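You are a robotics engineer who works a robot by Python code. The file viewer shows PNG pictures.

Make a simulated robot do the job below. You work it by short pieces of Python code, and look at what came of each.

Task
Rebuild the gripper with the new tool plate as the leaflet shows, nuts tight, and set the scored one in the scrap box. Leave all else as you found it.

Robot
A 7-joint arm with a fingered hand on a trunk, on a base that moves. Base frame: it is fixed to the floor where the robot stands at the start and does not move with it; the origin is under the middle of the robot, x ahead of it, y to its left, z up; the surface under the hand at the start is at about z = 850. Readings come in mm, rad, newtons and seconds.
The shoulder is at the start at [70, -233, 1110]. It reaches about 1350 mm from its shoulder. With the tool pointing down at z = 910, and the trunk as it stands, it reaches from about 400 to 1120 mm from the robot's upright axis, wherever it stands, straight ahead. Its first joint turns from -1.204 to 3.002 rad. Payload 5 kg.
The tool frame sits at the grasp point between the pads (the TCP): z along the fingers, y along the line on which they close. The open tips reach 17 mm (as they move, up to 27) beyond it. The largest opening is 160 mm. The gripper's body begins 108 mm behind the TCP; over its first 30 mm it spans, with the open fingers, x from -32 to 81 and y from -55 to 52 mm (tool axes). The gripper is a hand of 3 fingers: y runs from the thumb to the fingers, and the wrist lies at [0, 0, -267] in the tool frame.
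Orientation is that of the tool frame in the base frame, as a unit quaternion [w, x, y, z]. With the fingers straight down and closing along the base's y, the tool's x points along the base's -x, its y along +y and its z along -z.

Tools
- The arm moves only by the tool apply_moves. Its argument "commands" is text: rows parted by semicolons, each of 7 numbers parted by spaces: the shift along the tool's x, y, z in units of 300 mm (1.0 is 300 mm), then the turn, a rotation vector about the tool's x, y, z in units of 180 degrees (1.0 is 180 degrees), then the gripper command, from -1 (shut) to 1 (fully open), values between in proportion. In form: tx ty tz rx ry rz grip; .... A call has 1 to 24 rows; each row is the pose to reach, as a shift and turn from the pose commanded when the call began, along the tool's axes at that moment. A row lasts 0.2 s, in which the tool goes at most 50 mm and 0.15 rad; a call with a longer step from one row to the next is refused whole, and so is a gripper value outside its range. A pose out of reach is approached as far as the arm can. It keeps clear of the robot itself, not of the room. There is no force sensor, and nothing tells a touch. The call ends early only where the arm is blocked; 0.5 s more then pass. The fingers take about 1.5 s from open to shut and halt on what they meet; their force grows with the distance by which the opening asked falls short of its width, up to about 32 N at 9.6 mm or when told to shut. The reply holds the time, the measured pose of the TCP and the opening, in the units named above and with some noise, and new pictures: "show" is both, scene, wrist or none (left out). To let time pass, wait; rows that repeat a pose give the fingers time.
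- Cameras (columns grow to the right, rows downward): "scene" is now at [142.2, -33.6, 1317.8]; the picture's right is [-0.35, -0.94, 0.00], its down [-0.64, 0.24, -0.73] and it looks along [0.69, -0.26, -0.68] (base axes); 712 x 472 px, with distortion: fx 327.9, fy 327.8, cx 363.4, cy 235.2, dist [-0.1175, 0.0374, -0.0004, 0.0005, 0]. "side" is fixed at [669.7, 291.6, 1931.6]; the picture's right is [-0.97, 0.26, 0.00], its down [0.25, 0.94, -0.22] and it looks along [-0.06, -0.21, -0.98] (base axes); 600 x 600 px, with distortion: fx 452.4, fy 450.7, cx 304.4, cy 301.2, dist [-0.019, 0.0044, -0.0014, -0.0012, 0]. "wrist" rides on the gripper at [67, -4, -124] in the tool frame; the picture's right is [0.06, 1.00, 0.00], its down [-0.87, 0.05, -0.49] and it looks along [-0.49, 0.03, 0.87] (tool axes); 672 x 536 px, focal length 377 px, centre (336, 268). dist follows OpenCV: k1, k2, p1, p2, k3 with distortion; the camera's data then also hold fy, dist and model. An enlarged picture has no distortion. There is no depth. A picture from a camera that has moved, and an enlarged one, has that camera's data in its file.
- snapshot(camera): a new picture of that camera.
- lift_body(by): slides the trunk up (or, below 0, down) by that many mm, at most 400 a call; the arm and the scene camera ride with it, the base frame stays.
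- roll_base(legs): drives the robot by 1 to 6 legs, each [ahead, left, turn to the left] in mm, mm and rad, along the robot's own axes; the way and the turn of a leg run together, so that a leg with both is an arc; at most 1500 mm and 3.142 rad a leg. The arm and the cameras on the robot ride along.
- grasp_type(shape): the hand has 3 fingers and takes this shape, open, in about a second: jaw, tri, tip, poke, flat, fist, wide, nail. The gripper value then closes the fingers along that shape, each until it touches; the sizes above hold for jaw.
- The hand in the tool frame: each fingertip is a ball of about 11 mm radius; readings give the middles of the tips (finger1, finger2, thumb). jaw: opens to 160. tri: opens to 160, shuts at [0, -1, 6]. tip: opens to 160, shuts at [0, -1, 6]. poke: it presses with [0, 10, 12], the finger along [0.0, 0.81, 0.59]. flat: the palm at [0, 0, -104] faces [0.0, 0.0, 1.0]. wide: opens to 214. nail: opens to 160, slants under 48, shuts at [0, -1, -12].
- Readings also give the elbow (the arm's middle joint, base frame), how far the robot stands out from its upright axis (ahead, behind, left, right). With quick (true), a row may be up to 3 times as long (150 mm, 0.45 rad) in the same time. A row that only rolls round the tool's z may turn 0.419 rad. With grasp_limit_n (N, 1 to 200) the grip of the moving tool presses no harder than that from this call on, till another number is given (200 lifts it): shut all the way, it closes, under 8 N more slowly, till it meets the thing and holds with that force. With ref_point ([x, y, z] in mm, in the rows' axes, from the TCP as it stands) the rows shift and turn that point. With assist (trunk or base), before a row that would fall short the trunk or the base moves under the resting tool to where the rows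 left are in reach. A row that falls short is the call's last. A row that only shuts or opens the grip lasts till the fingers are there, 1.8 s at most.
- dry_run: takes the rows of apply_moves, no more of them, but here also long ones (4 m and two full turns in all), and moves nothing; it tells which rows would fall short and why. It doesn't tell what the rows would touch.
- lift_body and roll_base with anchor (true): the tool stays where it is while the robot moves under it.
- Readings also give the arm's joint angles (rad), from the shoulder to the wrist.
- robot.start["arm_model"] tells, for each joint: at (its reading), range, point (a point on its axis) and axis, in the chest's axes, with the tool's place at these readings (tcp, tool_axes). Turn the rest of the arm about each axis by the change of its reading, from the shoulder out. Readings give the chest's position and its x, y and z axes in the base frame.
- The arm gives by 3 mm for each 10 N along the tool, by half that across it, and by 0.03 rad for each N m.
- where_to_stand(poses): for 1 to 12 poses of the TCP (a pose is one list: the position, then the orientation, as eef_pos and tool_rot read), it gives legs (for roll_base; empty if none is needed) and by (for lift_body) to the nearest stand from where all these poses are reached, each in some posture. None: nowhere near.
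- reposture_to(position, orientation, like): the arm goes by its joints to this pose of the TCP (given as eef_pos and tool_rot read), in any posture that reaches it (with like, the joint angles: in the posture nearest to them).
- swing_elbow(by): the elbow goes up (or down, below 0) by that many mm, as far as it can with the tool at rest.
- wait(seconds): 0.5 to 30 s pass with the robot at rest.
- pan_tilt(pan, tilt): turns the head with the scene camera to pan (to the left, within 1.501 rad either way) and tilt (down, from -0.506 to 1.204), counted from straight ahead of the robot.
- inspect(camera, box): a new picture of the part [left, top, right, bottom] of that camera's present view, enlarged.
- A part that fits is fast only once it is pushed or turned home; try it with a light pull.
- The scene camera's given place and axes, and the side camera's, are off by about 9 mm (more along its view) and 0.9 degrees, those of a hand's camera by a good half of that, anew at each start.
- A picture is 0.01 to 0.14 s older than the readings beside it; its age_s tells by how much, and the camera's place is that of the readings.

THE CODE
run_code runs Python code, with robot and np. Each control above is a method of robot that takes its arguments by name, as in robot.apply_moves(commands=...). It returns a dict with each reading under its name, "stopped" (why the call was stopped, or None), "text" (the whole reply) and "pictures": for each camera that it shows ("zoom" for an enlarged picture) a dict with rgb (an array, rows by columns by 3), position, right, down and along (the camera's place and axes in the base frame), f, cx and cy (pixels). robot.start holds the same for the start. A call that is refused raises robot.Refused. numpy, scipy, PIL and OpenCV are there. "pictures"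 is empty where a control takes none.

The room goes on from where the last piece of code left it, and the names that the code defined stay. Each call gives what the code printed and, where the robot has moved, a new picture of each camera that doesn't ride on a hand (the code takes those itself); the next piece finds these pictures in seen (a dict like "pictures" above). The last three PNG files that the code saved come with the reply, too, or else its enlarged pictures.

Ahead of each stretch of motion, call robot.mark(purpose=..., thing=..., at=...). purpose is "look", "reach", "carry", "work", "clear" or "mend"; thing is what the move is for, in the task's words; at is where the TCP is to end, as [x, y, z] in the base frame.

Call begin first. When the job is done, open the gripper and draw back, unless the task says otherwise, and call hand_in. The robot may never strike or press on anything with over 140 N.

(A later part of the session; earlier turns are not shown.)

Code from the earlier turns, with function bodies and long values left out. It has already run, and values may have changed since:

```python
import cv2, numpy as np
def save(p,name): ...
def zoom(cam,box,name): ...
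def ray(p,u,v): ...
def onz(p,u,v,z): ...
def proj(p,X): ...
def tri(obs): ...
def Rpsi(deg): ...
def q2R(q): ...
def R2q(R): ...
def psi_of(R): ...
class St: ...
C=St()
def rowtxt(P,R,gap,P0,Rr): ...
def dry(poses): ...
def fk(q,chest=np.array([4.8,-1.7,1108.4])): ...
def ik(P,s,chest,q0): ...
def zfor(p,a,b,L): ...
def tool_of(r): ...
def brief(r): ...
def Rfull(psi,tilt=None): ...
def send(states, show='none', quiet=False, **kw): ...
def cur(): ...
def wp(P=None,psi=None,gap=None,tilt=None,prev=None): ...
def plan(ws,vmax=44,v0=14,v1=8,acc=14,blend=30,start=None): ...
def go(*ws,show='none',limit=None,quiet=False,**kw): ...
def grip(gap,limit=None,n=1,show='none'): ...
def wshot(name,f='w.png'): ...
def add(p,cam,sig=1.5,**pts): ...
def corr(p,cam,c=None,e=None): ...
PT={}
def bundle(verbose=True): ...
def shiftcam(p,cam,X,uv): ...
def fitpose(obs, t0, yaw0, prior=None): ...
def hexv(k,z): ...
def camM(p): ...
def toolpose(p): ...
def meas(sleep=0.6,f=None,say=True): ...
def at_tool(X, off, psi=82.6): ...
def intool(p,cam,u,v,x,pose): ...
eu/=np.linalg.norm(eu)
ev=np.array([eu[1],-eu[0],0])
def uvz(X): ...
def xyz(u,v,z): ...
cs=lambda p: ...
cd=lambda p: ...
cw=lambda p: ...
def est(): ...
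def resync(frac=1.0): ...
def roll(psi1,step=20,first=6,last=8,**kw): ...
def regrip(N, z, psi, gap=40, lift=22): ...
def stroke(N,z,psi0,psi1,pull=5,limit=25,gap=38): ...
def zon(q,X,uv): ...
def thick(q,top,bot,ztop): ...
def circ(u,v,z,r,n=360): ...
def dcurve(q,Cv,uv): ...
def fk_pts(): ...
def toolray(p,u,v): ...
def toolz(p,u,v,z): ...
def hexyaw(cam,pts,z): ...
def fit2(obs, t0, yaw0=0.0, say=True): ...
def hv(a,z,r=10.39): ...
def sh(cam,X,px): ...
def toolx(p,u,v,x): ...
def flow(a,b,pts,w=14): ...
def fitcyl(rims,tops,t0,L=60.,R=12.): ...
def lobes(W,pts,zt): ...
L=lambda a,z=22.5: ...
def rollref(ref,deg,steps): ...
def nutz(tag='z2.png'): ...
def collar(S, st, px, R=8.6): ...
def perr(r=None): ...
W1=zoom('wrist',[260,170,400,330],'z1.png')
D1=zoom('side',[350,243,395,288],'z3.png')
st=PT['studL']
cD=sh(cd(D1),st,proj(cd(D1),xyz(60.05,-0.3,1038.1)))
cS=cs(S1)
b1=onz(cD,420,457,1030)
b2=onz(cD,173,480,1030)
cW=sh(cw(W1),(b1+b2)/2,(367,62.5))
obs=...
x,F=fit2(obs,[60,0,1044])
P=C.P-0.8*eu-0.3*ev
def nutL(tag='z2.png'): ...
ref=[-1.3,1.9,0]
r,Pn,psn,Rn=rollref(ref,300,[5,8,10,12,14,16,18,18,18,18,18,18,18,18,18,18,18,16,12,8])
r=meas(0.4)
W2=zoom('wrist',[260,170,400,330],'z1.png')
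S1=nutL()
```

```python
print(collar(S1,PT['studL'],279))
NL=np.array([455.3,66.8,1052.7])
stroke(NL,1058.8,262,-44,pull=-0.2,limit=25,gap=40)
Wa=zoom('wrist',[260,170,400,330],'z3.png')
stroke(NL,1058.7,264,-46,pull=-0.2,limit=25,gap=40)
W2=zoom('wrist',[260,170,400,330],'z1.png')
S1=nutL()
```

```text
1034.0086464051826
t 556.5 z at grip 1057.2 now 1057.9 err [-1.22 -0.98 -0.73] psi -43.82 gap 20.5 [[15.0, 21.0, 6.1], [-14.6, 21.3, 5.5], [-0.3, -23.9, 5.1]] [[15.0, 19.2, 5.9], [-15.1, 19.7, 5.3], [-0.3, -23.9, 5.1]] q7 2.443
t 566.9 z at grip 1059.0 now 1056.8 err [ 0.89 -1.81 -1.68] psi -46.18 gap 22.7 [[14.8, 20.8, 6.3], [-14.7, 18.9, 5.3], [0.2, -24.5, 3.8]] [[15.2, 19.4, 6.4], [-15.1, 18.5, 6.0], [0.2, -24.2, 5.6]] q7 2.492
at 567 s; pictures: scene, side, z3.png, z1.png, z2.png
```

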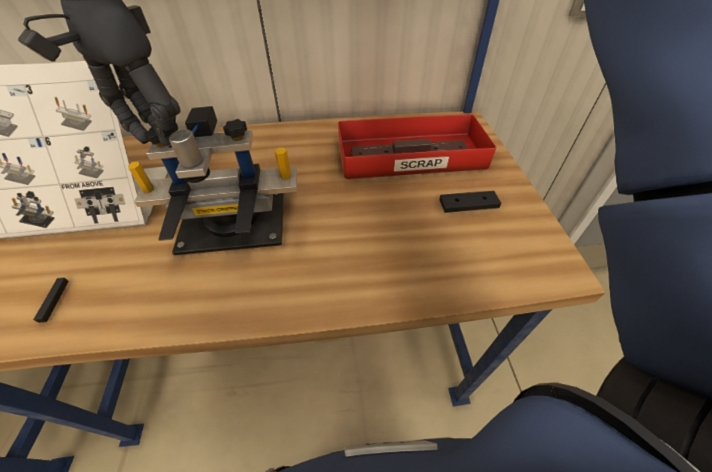

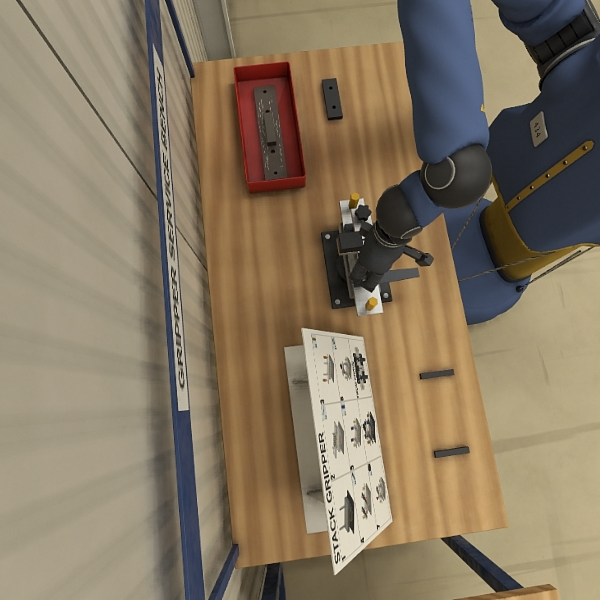

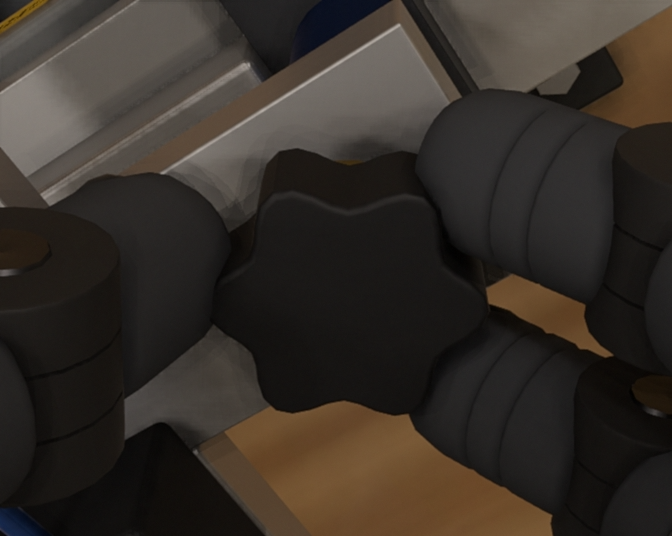

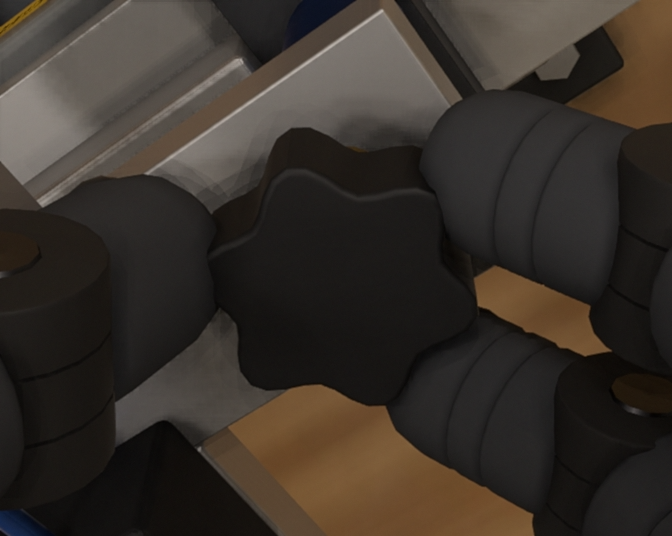

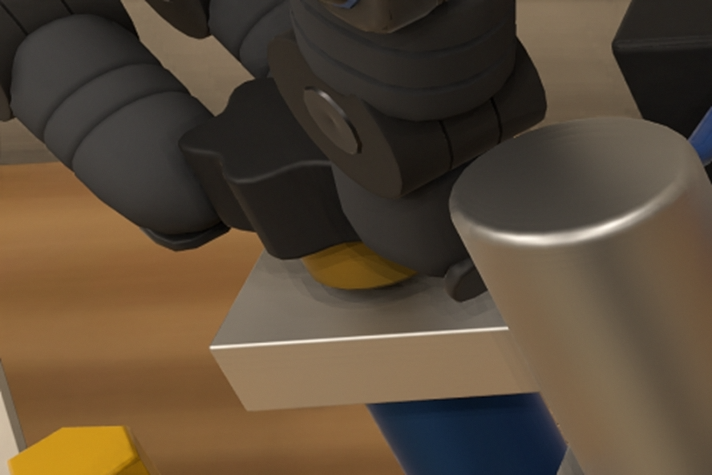

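```python
print(collar(S1,PT['studL'],289.5))
stroke(NL,1058.7,245,-57,pull=0,limit=25,gap=40)
W2=zoom('wrist',[260,170,400,330],'z1.png')
S1=nutL()
```

```text
1031.6208060229867
t 577.2 z at grip 1057.3 now 1057.5 err [-1.24  0.15 -1.18] psi -57.12 gap 23.4 [[15.2, 19.4, 6.4], [-15.3, 21.3, 6.1], [-0.3, -24.3, 4.9]] [[14.5, 19.1, 4.6], [-15.3, 21.3, 6.1], [-0.3, -24.3, 4.9]] q7 2.679
at 577 s; pictures: scene, side, z1.png, z2.png
```

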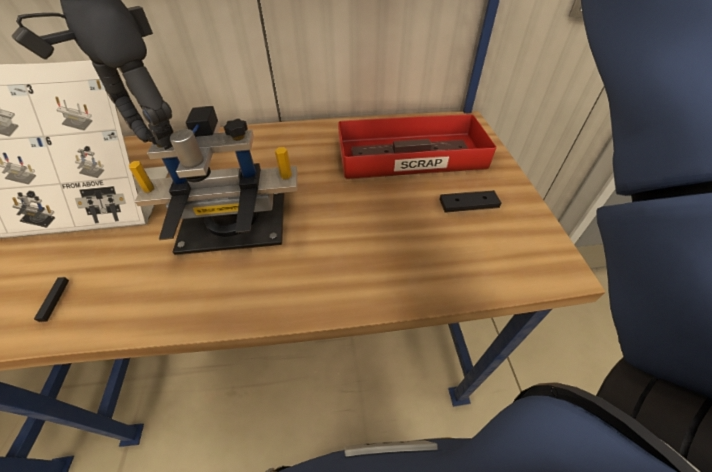

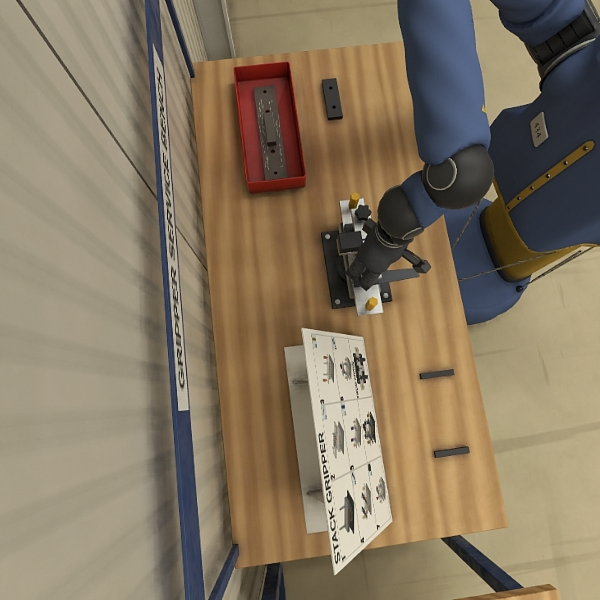

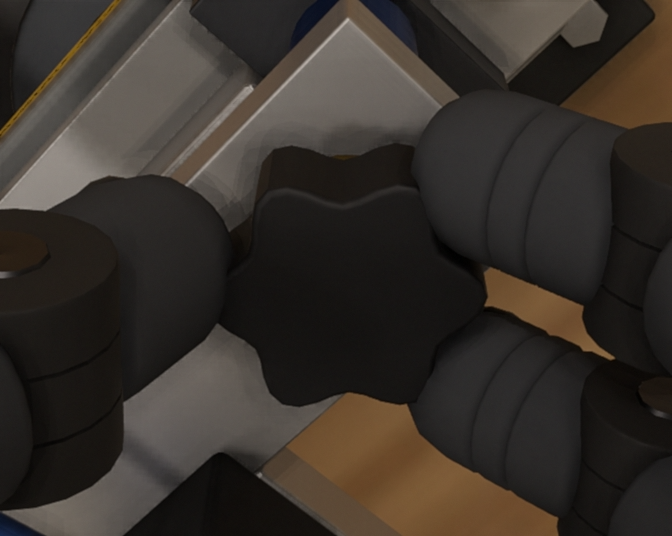

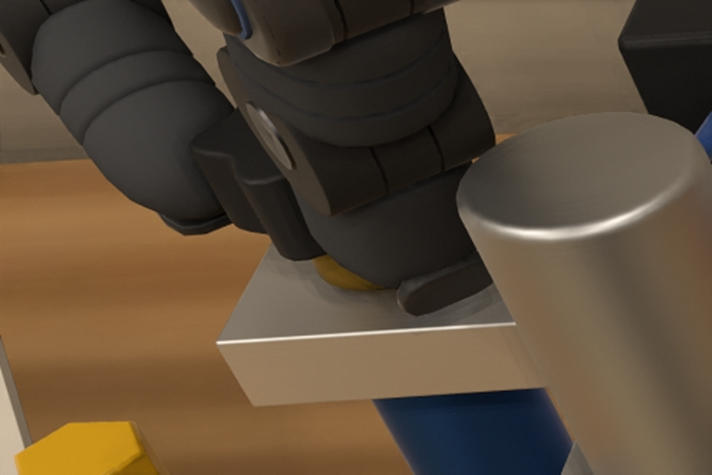

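```python
stroke(NL,1058.5,249,-50,pull=0,limit=25,gap=40)
print(round(perr(),2))
W2=zoom('wrist',[260,170,400,330],'z1.png')
S1=nutL()
```

```text
t 587.7 z at grip 1059.3 now 1057.2 err [-0.3   0.23 -1.3 ] psi -49.63 gap 23.9 [[14.9, 20.7, 6.5], [-15.3, 21.3, 6.1], [-0.6, -26.0, 5.5]] [[15.3, 18.5, 5.7], [-14.9, 19.9, 5.8], [0.3, -25.3, 4.1]] q7 2.552
0.31
at 588 s; pictures: scene, side, z1.png, z2.png
```

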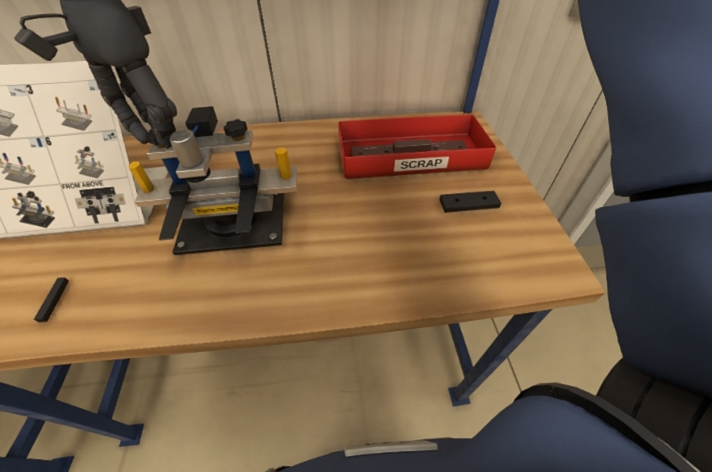

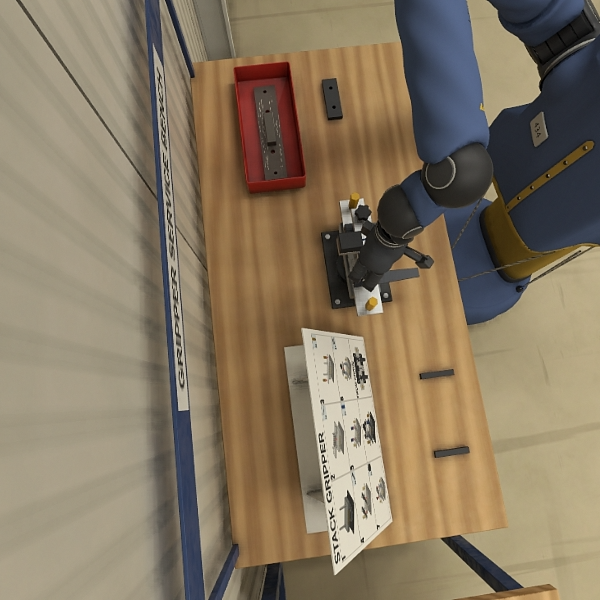

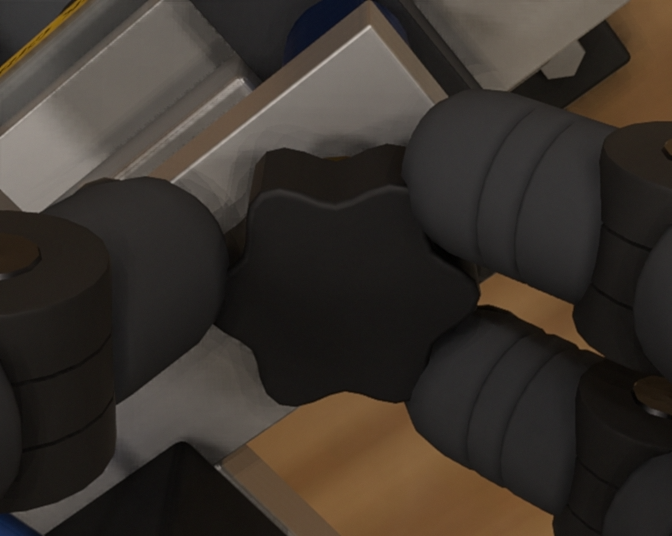

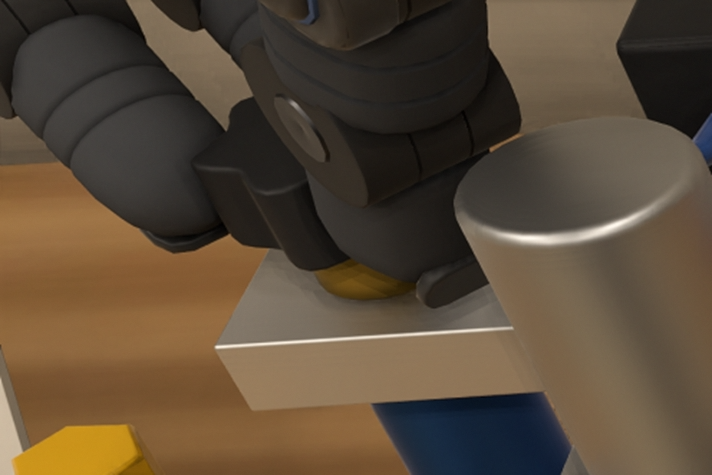

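```python
stroke(NL,1054.8,76,12,pull=0,limit=200,gap=40)
print(round(perr(),2))
pics=[zoom('wrist',[260,170,400,330],'z1.png')]
for k in range(2):
    if np.linalg.norm(np.array(C.last['eef_pos'][:2])-C.P[:2])>4.5: break
    send([wp(psi=C.psi-4),wp(psi=C.psi-8),wp(psi=C.psi-11)],quiet=True)
    print(C.psi,round(perr(),2),C.last['finger_gap'],C.last['fingertips'],np.array(C.last['eef_pos'])-C.P)
    pics.append(zoom('wrist',[260,170,400,330],'z%d.png'%(k+2)))
```

```text
t 594.2 z at grip 1054.8 now 1053.9 err [-1.91  0.6  -0.88] psi 13.35 gap 21.5 [[15.1, 19.3, 6.0], [-15.2, 18.4, 5.8], [0.1, -26.5, 5.2]] [[14.7, 14.5, 4.2], [-14.2, 19.7, 5.8], [-0.2, -25.2, 5.1]] q7 1.522
1.33
1.0 1.41 22.1 [[14.7, 14.5, 4.2], [-14.8, 21.4, 5.6], [-0.1, -25.2, 3.9]] [-2.9  0.7 -0.6]
-10.0 1.74 21.5 [[15.2, 13.3, 4.9], [-15.3, 20.6, 6.7], [-0.1, -25.2, 3.9]] [-2.1  1.6 -1.4]
at 596 s; pictures: scene, side, z1.png, z2.png, z3.png
```

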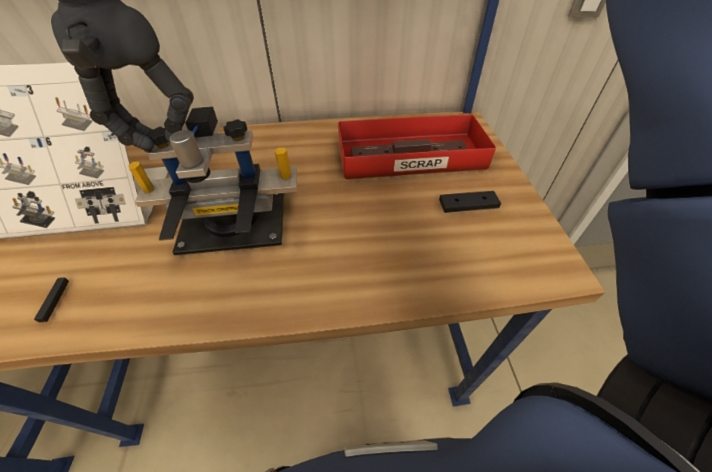

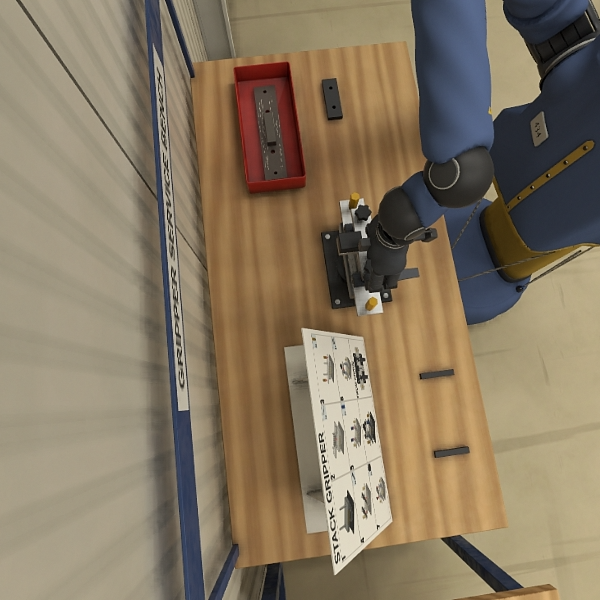

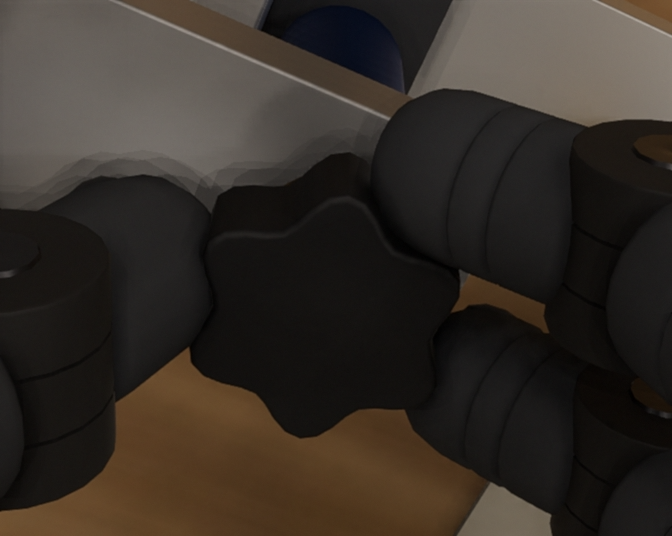

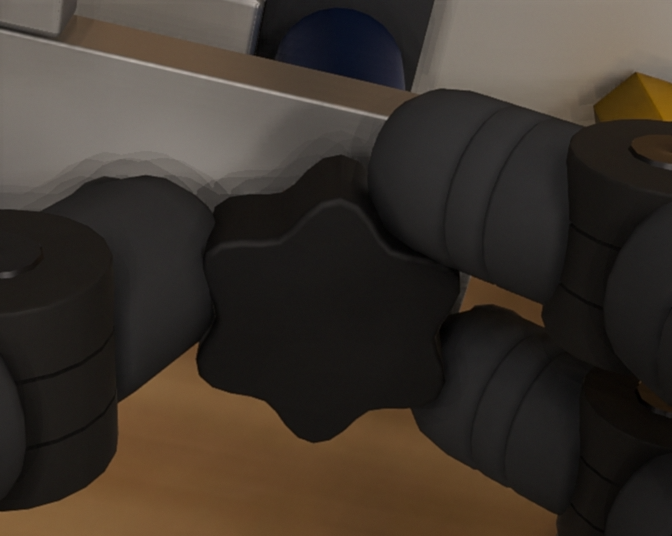

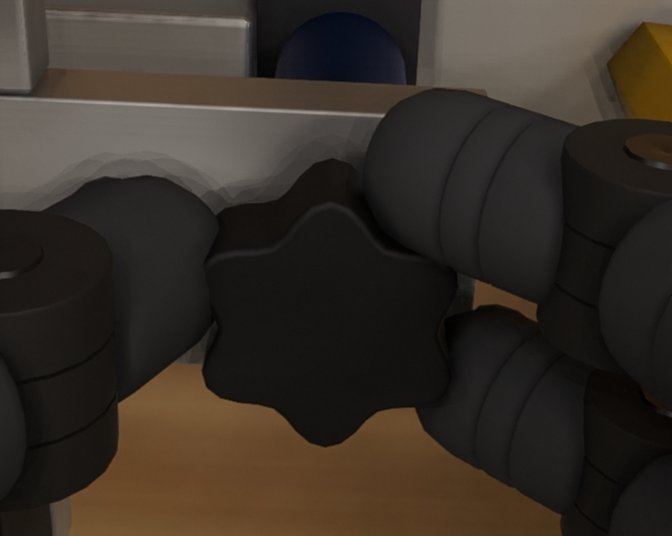

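```python
pics=[]
for k in range(2):
    send([wp(psi=C.psi-4),wp(psi=C.psi-8)],quiet=True)
    print(C.psi,round(perr(),2),C.last['finger_gap'],C.last['fingertips'],np.array(C.last['eef_pos'])-C.P)
    pics.append(zoom('wrist',[260,170,400,330],'z%d.png'%(k+1)))
    if np.linalg.norm(np.array(C.last['eef_pos'][:2])-C.P[:2])>4.8 or perr()<1.0: break
```

```text
-18.0 1.9 21.7 [[15.2, 13.3, 4.9], [-14.9, 21.9, 7.2], [-0.1, -25.2, 3.9]] [-2.4  1.9 -1.4]
-26.0 1.65 21.3 [[14.2, 10.2, 4.7], [-14.9, 21.9, 7.2], [-0.1, -25.2, 3.9]] [-5.4  2.9 -0.3]
at 598 s; pictures: scene, side, z1.png, z2.png
```

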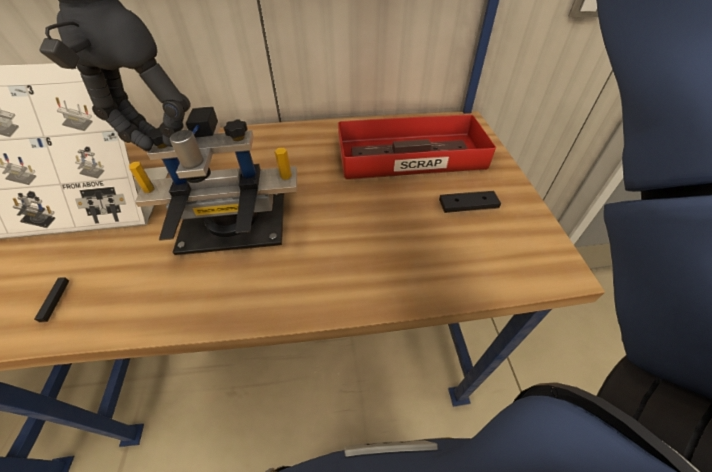

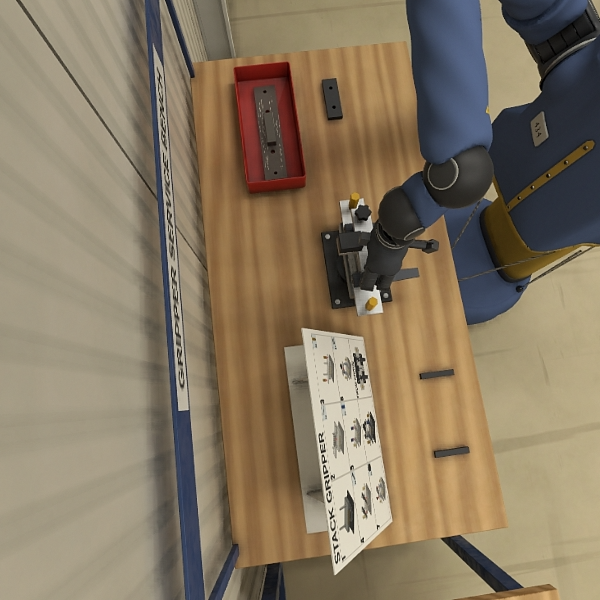

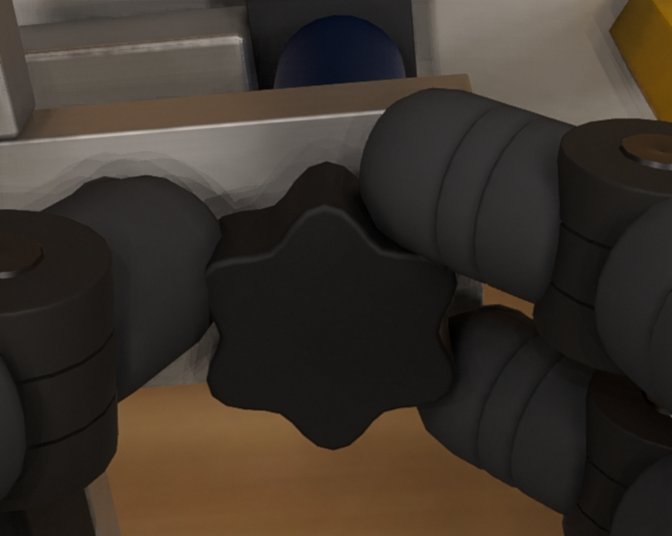

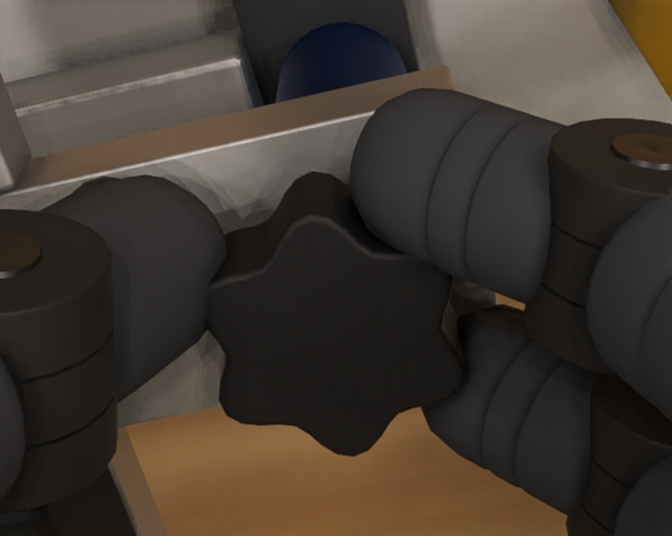

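```python
E=xyz(-40,-170,1190)
robot.mark(purpose="clear",thing="second star nut",at=list(E))
send([wp(psi=C.psi+5),wp(psi=C.psi+10)],quiet=True)
grip(42)
P0=C.P.copy()
go(dict(P=P0+[0,0,70],psi=C.psi,gap=44),dict(P=xyz(20,-80,1175),psi=C.psi,gap=110),dict(P=E,psi=C.psi,gap=160),v0=8,v1=6,acc=8,vmax=28,blend=20)
r=meas(0.8)
F1=zoom('scene',[120,90,320,260],'z1.png')
F2=zoom('side',[305,185,445,325],'z2.png')
F3=zoom('side',[215,45,365,205],'z3.png')
```

```text
t 599.7 P [ 455.2   68.3 1054.3] err [-0.1  1.5 -0.5] psi -15.87 tilt [ 0.23 -0.03] gap 43.5 tips [[15.1, 32.9, 6.1], [-14.2, 30.8, 5.3], [0.3, -32.8, 4.4]] q [2.344, 0.08, -1.869, 1.773, -1.173, 0.703, 2.0] stopped None
t 602.8 P [ 275.   -11.5 1190.6] err [-0.23 -0.45  0.6 ] psi -15.98 tilt [ 0.23 -0.03] gap 151.0 tips [[15.3, 87.0, 6.9], [-14.8, 89.9, 5.8], [-0.2, -88.8, 5.4]] q [2.59, 0.278, -1.667, 2.058, -1.183, 0.939, 2.208] stopped None
meas [ 274.67  -10.69 1189.17] err [-0.57  0.36 -0.83] psi -15.95 tilt [ 0.21 -0.11]
at 603 s; pictures: scene, side, z1.png, z2.png, z3.png
```

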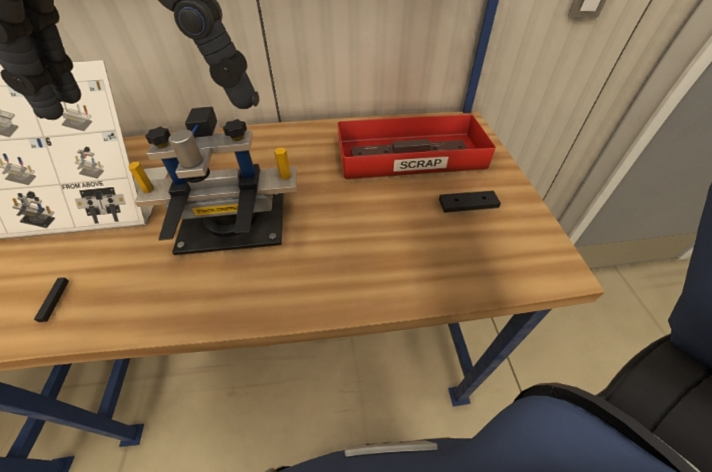

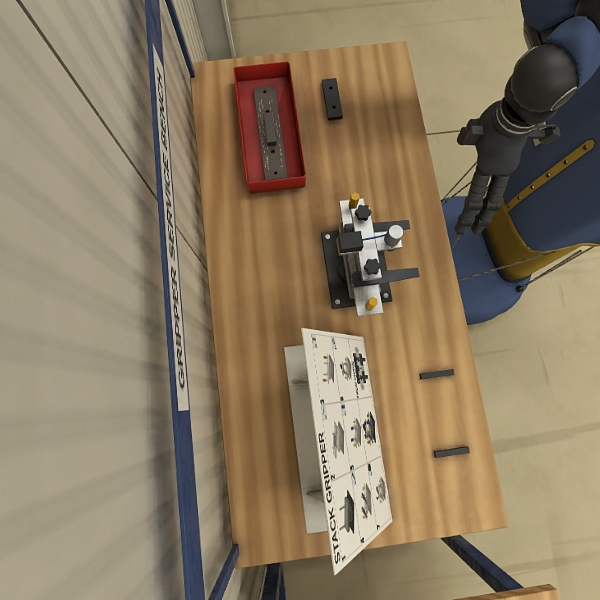

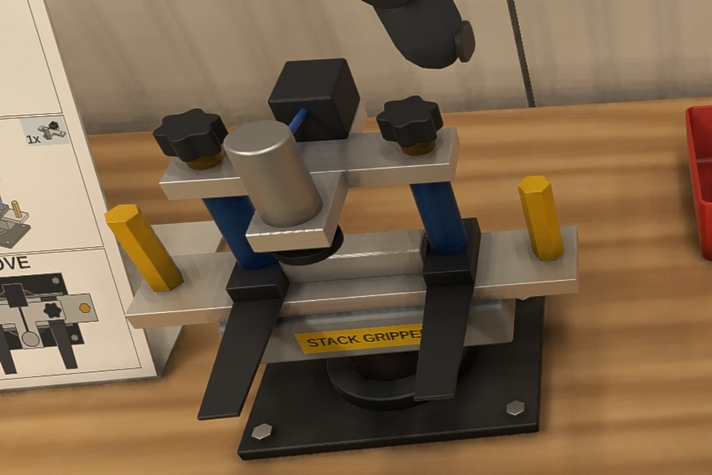

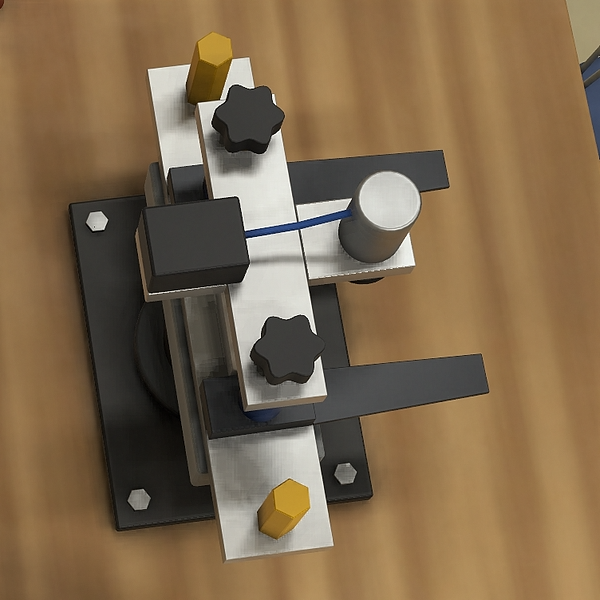

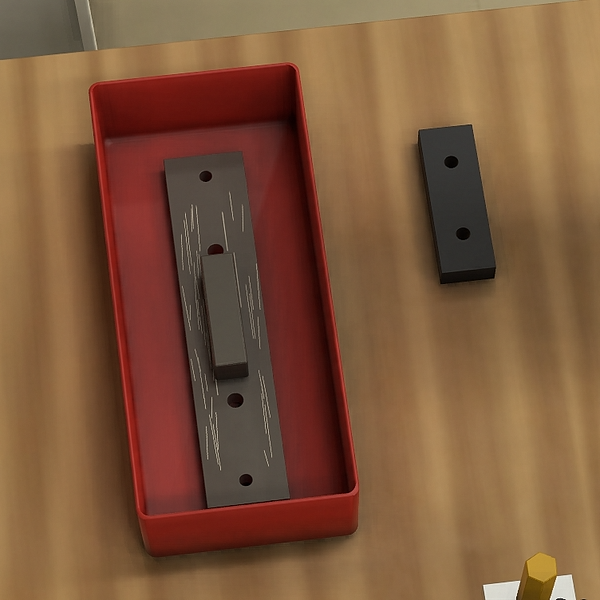

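```python
from PIL import Image
D=robot.snapshot(camera='side')['pictures']['side']
A=robot.start['pictures']['side']['rgb']; B=D['rgb']
im=np.concatenate([A[40:580,180:520],B[40:580,180:520]],1)
Image.fromarray(im).resize((1020,810),Image.LANCZOS).save('cmp.png')
print('nut tops',uvz(tri([(cs(F1),410,113),(cd(F2),250,113)])[0]),uvz(tri([(cs(F1),188,126),(cd(F2),288,346)])[0]))
print('pin tops',uvz(tri([(cs(F1),535,185),(cd(F2),214,48)])[0]),uvz(tri([(cs(F1),122,213),(cd(F2),291,497)])[0]))
print('blade tips',[uvz(onz(cd(F2),a,b,946.7)).round(1) for a,b in [(446,168),(485,373)]])
N1=zoom('scene',[140,112,260,172],'z1.png')
```

```text
nut tops [ -61.02   -0.86 1052.33] [  59.64   -0.03 1052.44]
pin tops [-121.83    0.77  998.14] [122.38   0.24 999.14]
blade tips [array([ -59.5, -124.4,  946.7]), array([  58.1, -124. ,  946.7])]
at 603 s; pictures: cmp.png, z1.png
```

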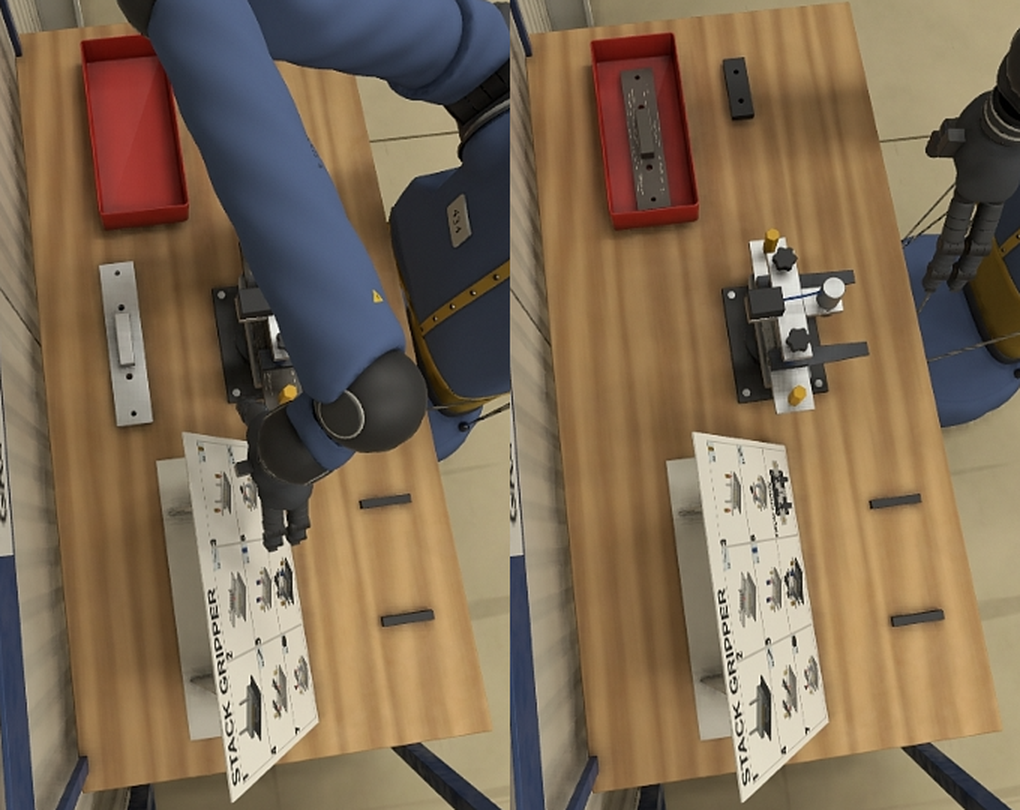

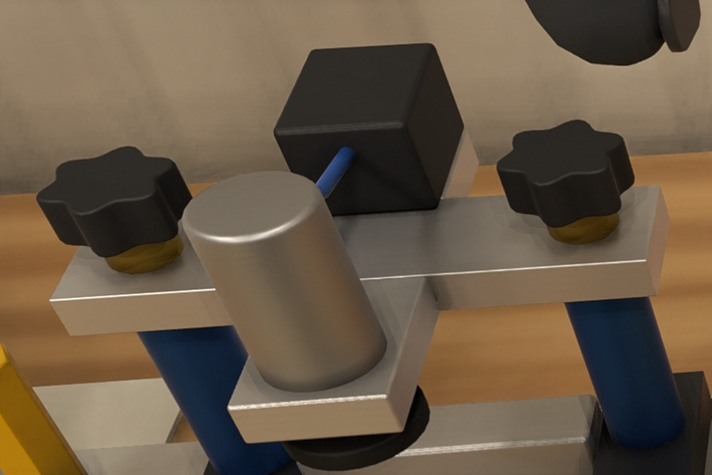

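Request:
hand_in()

```text
Handed in.
```

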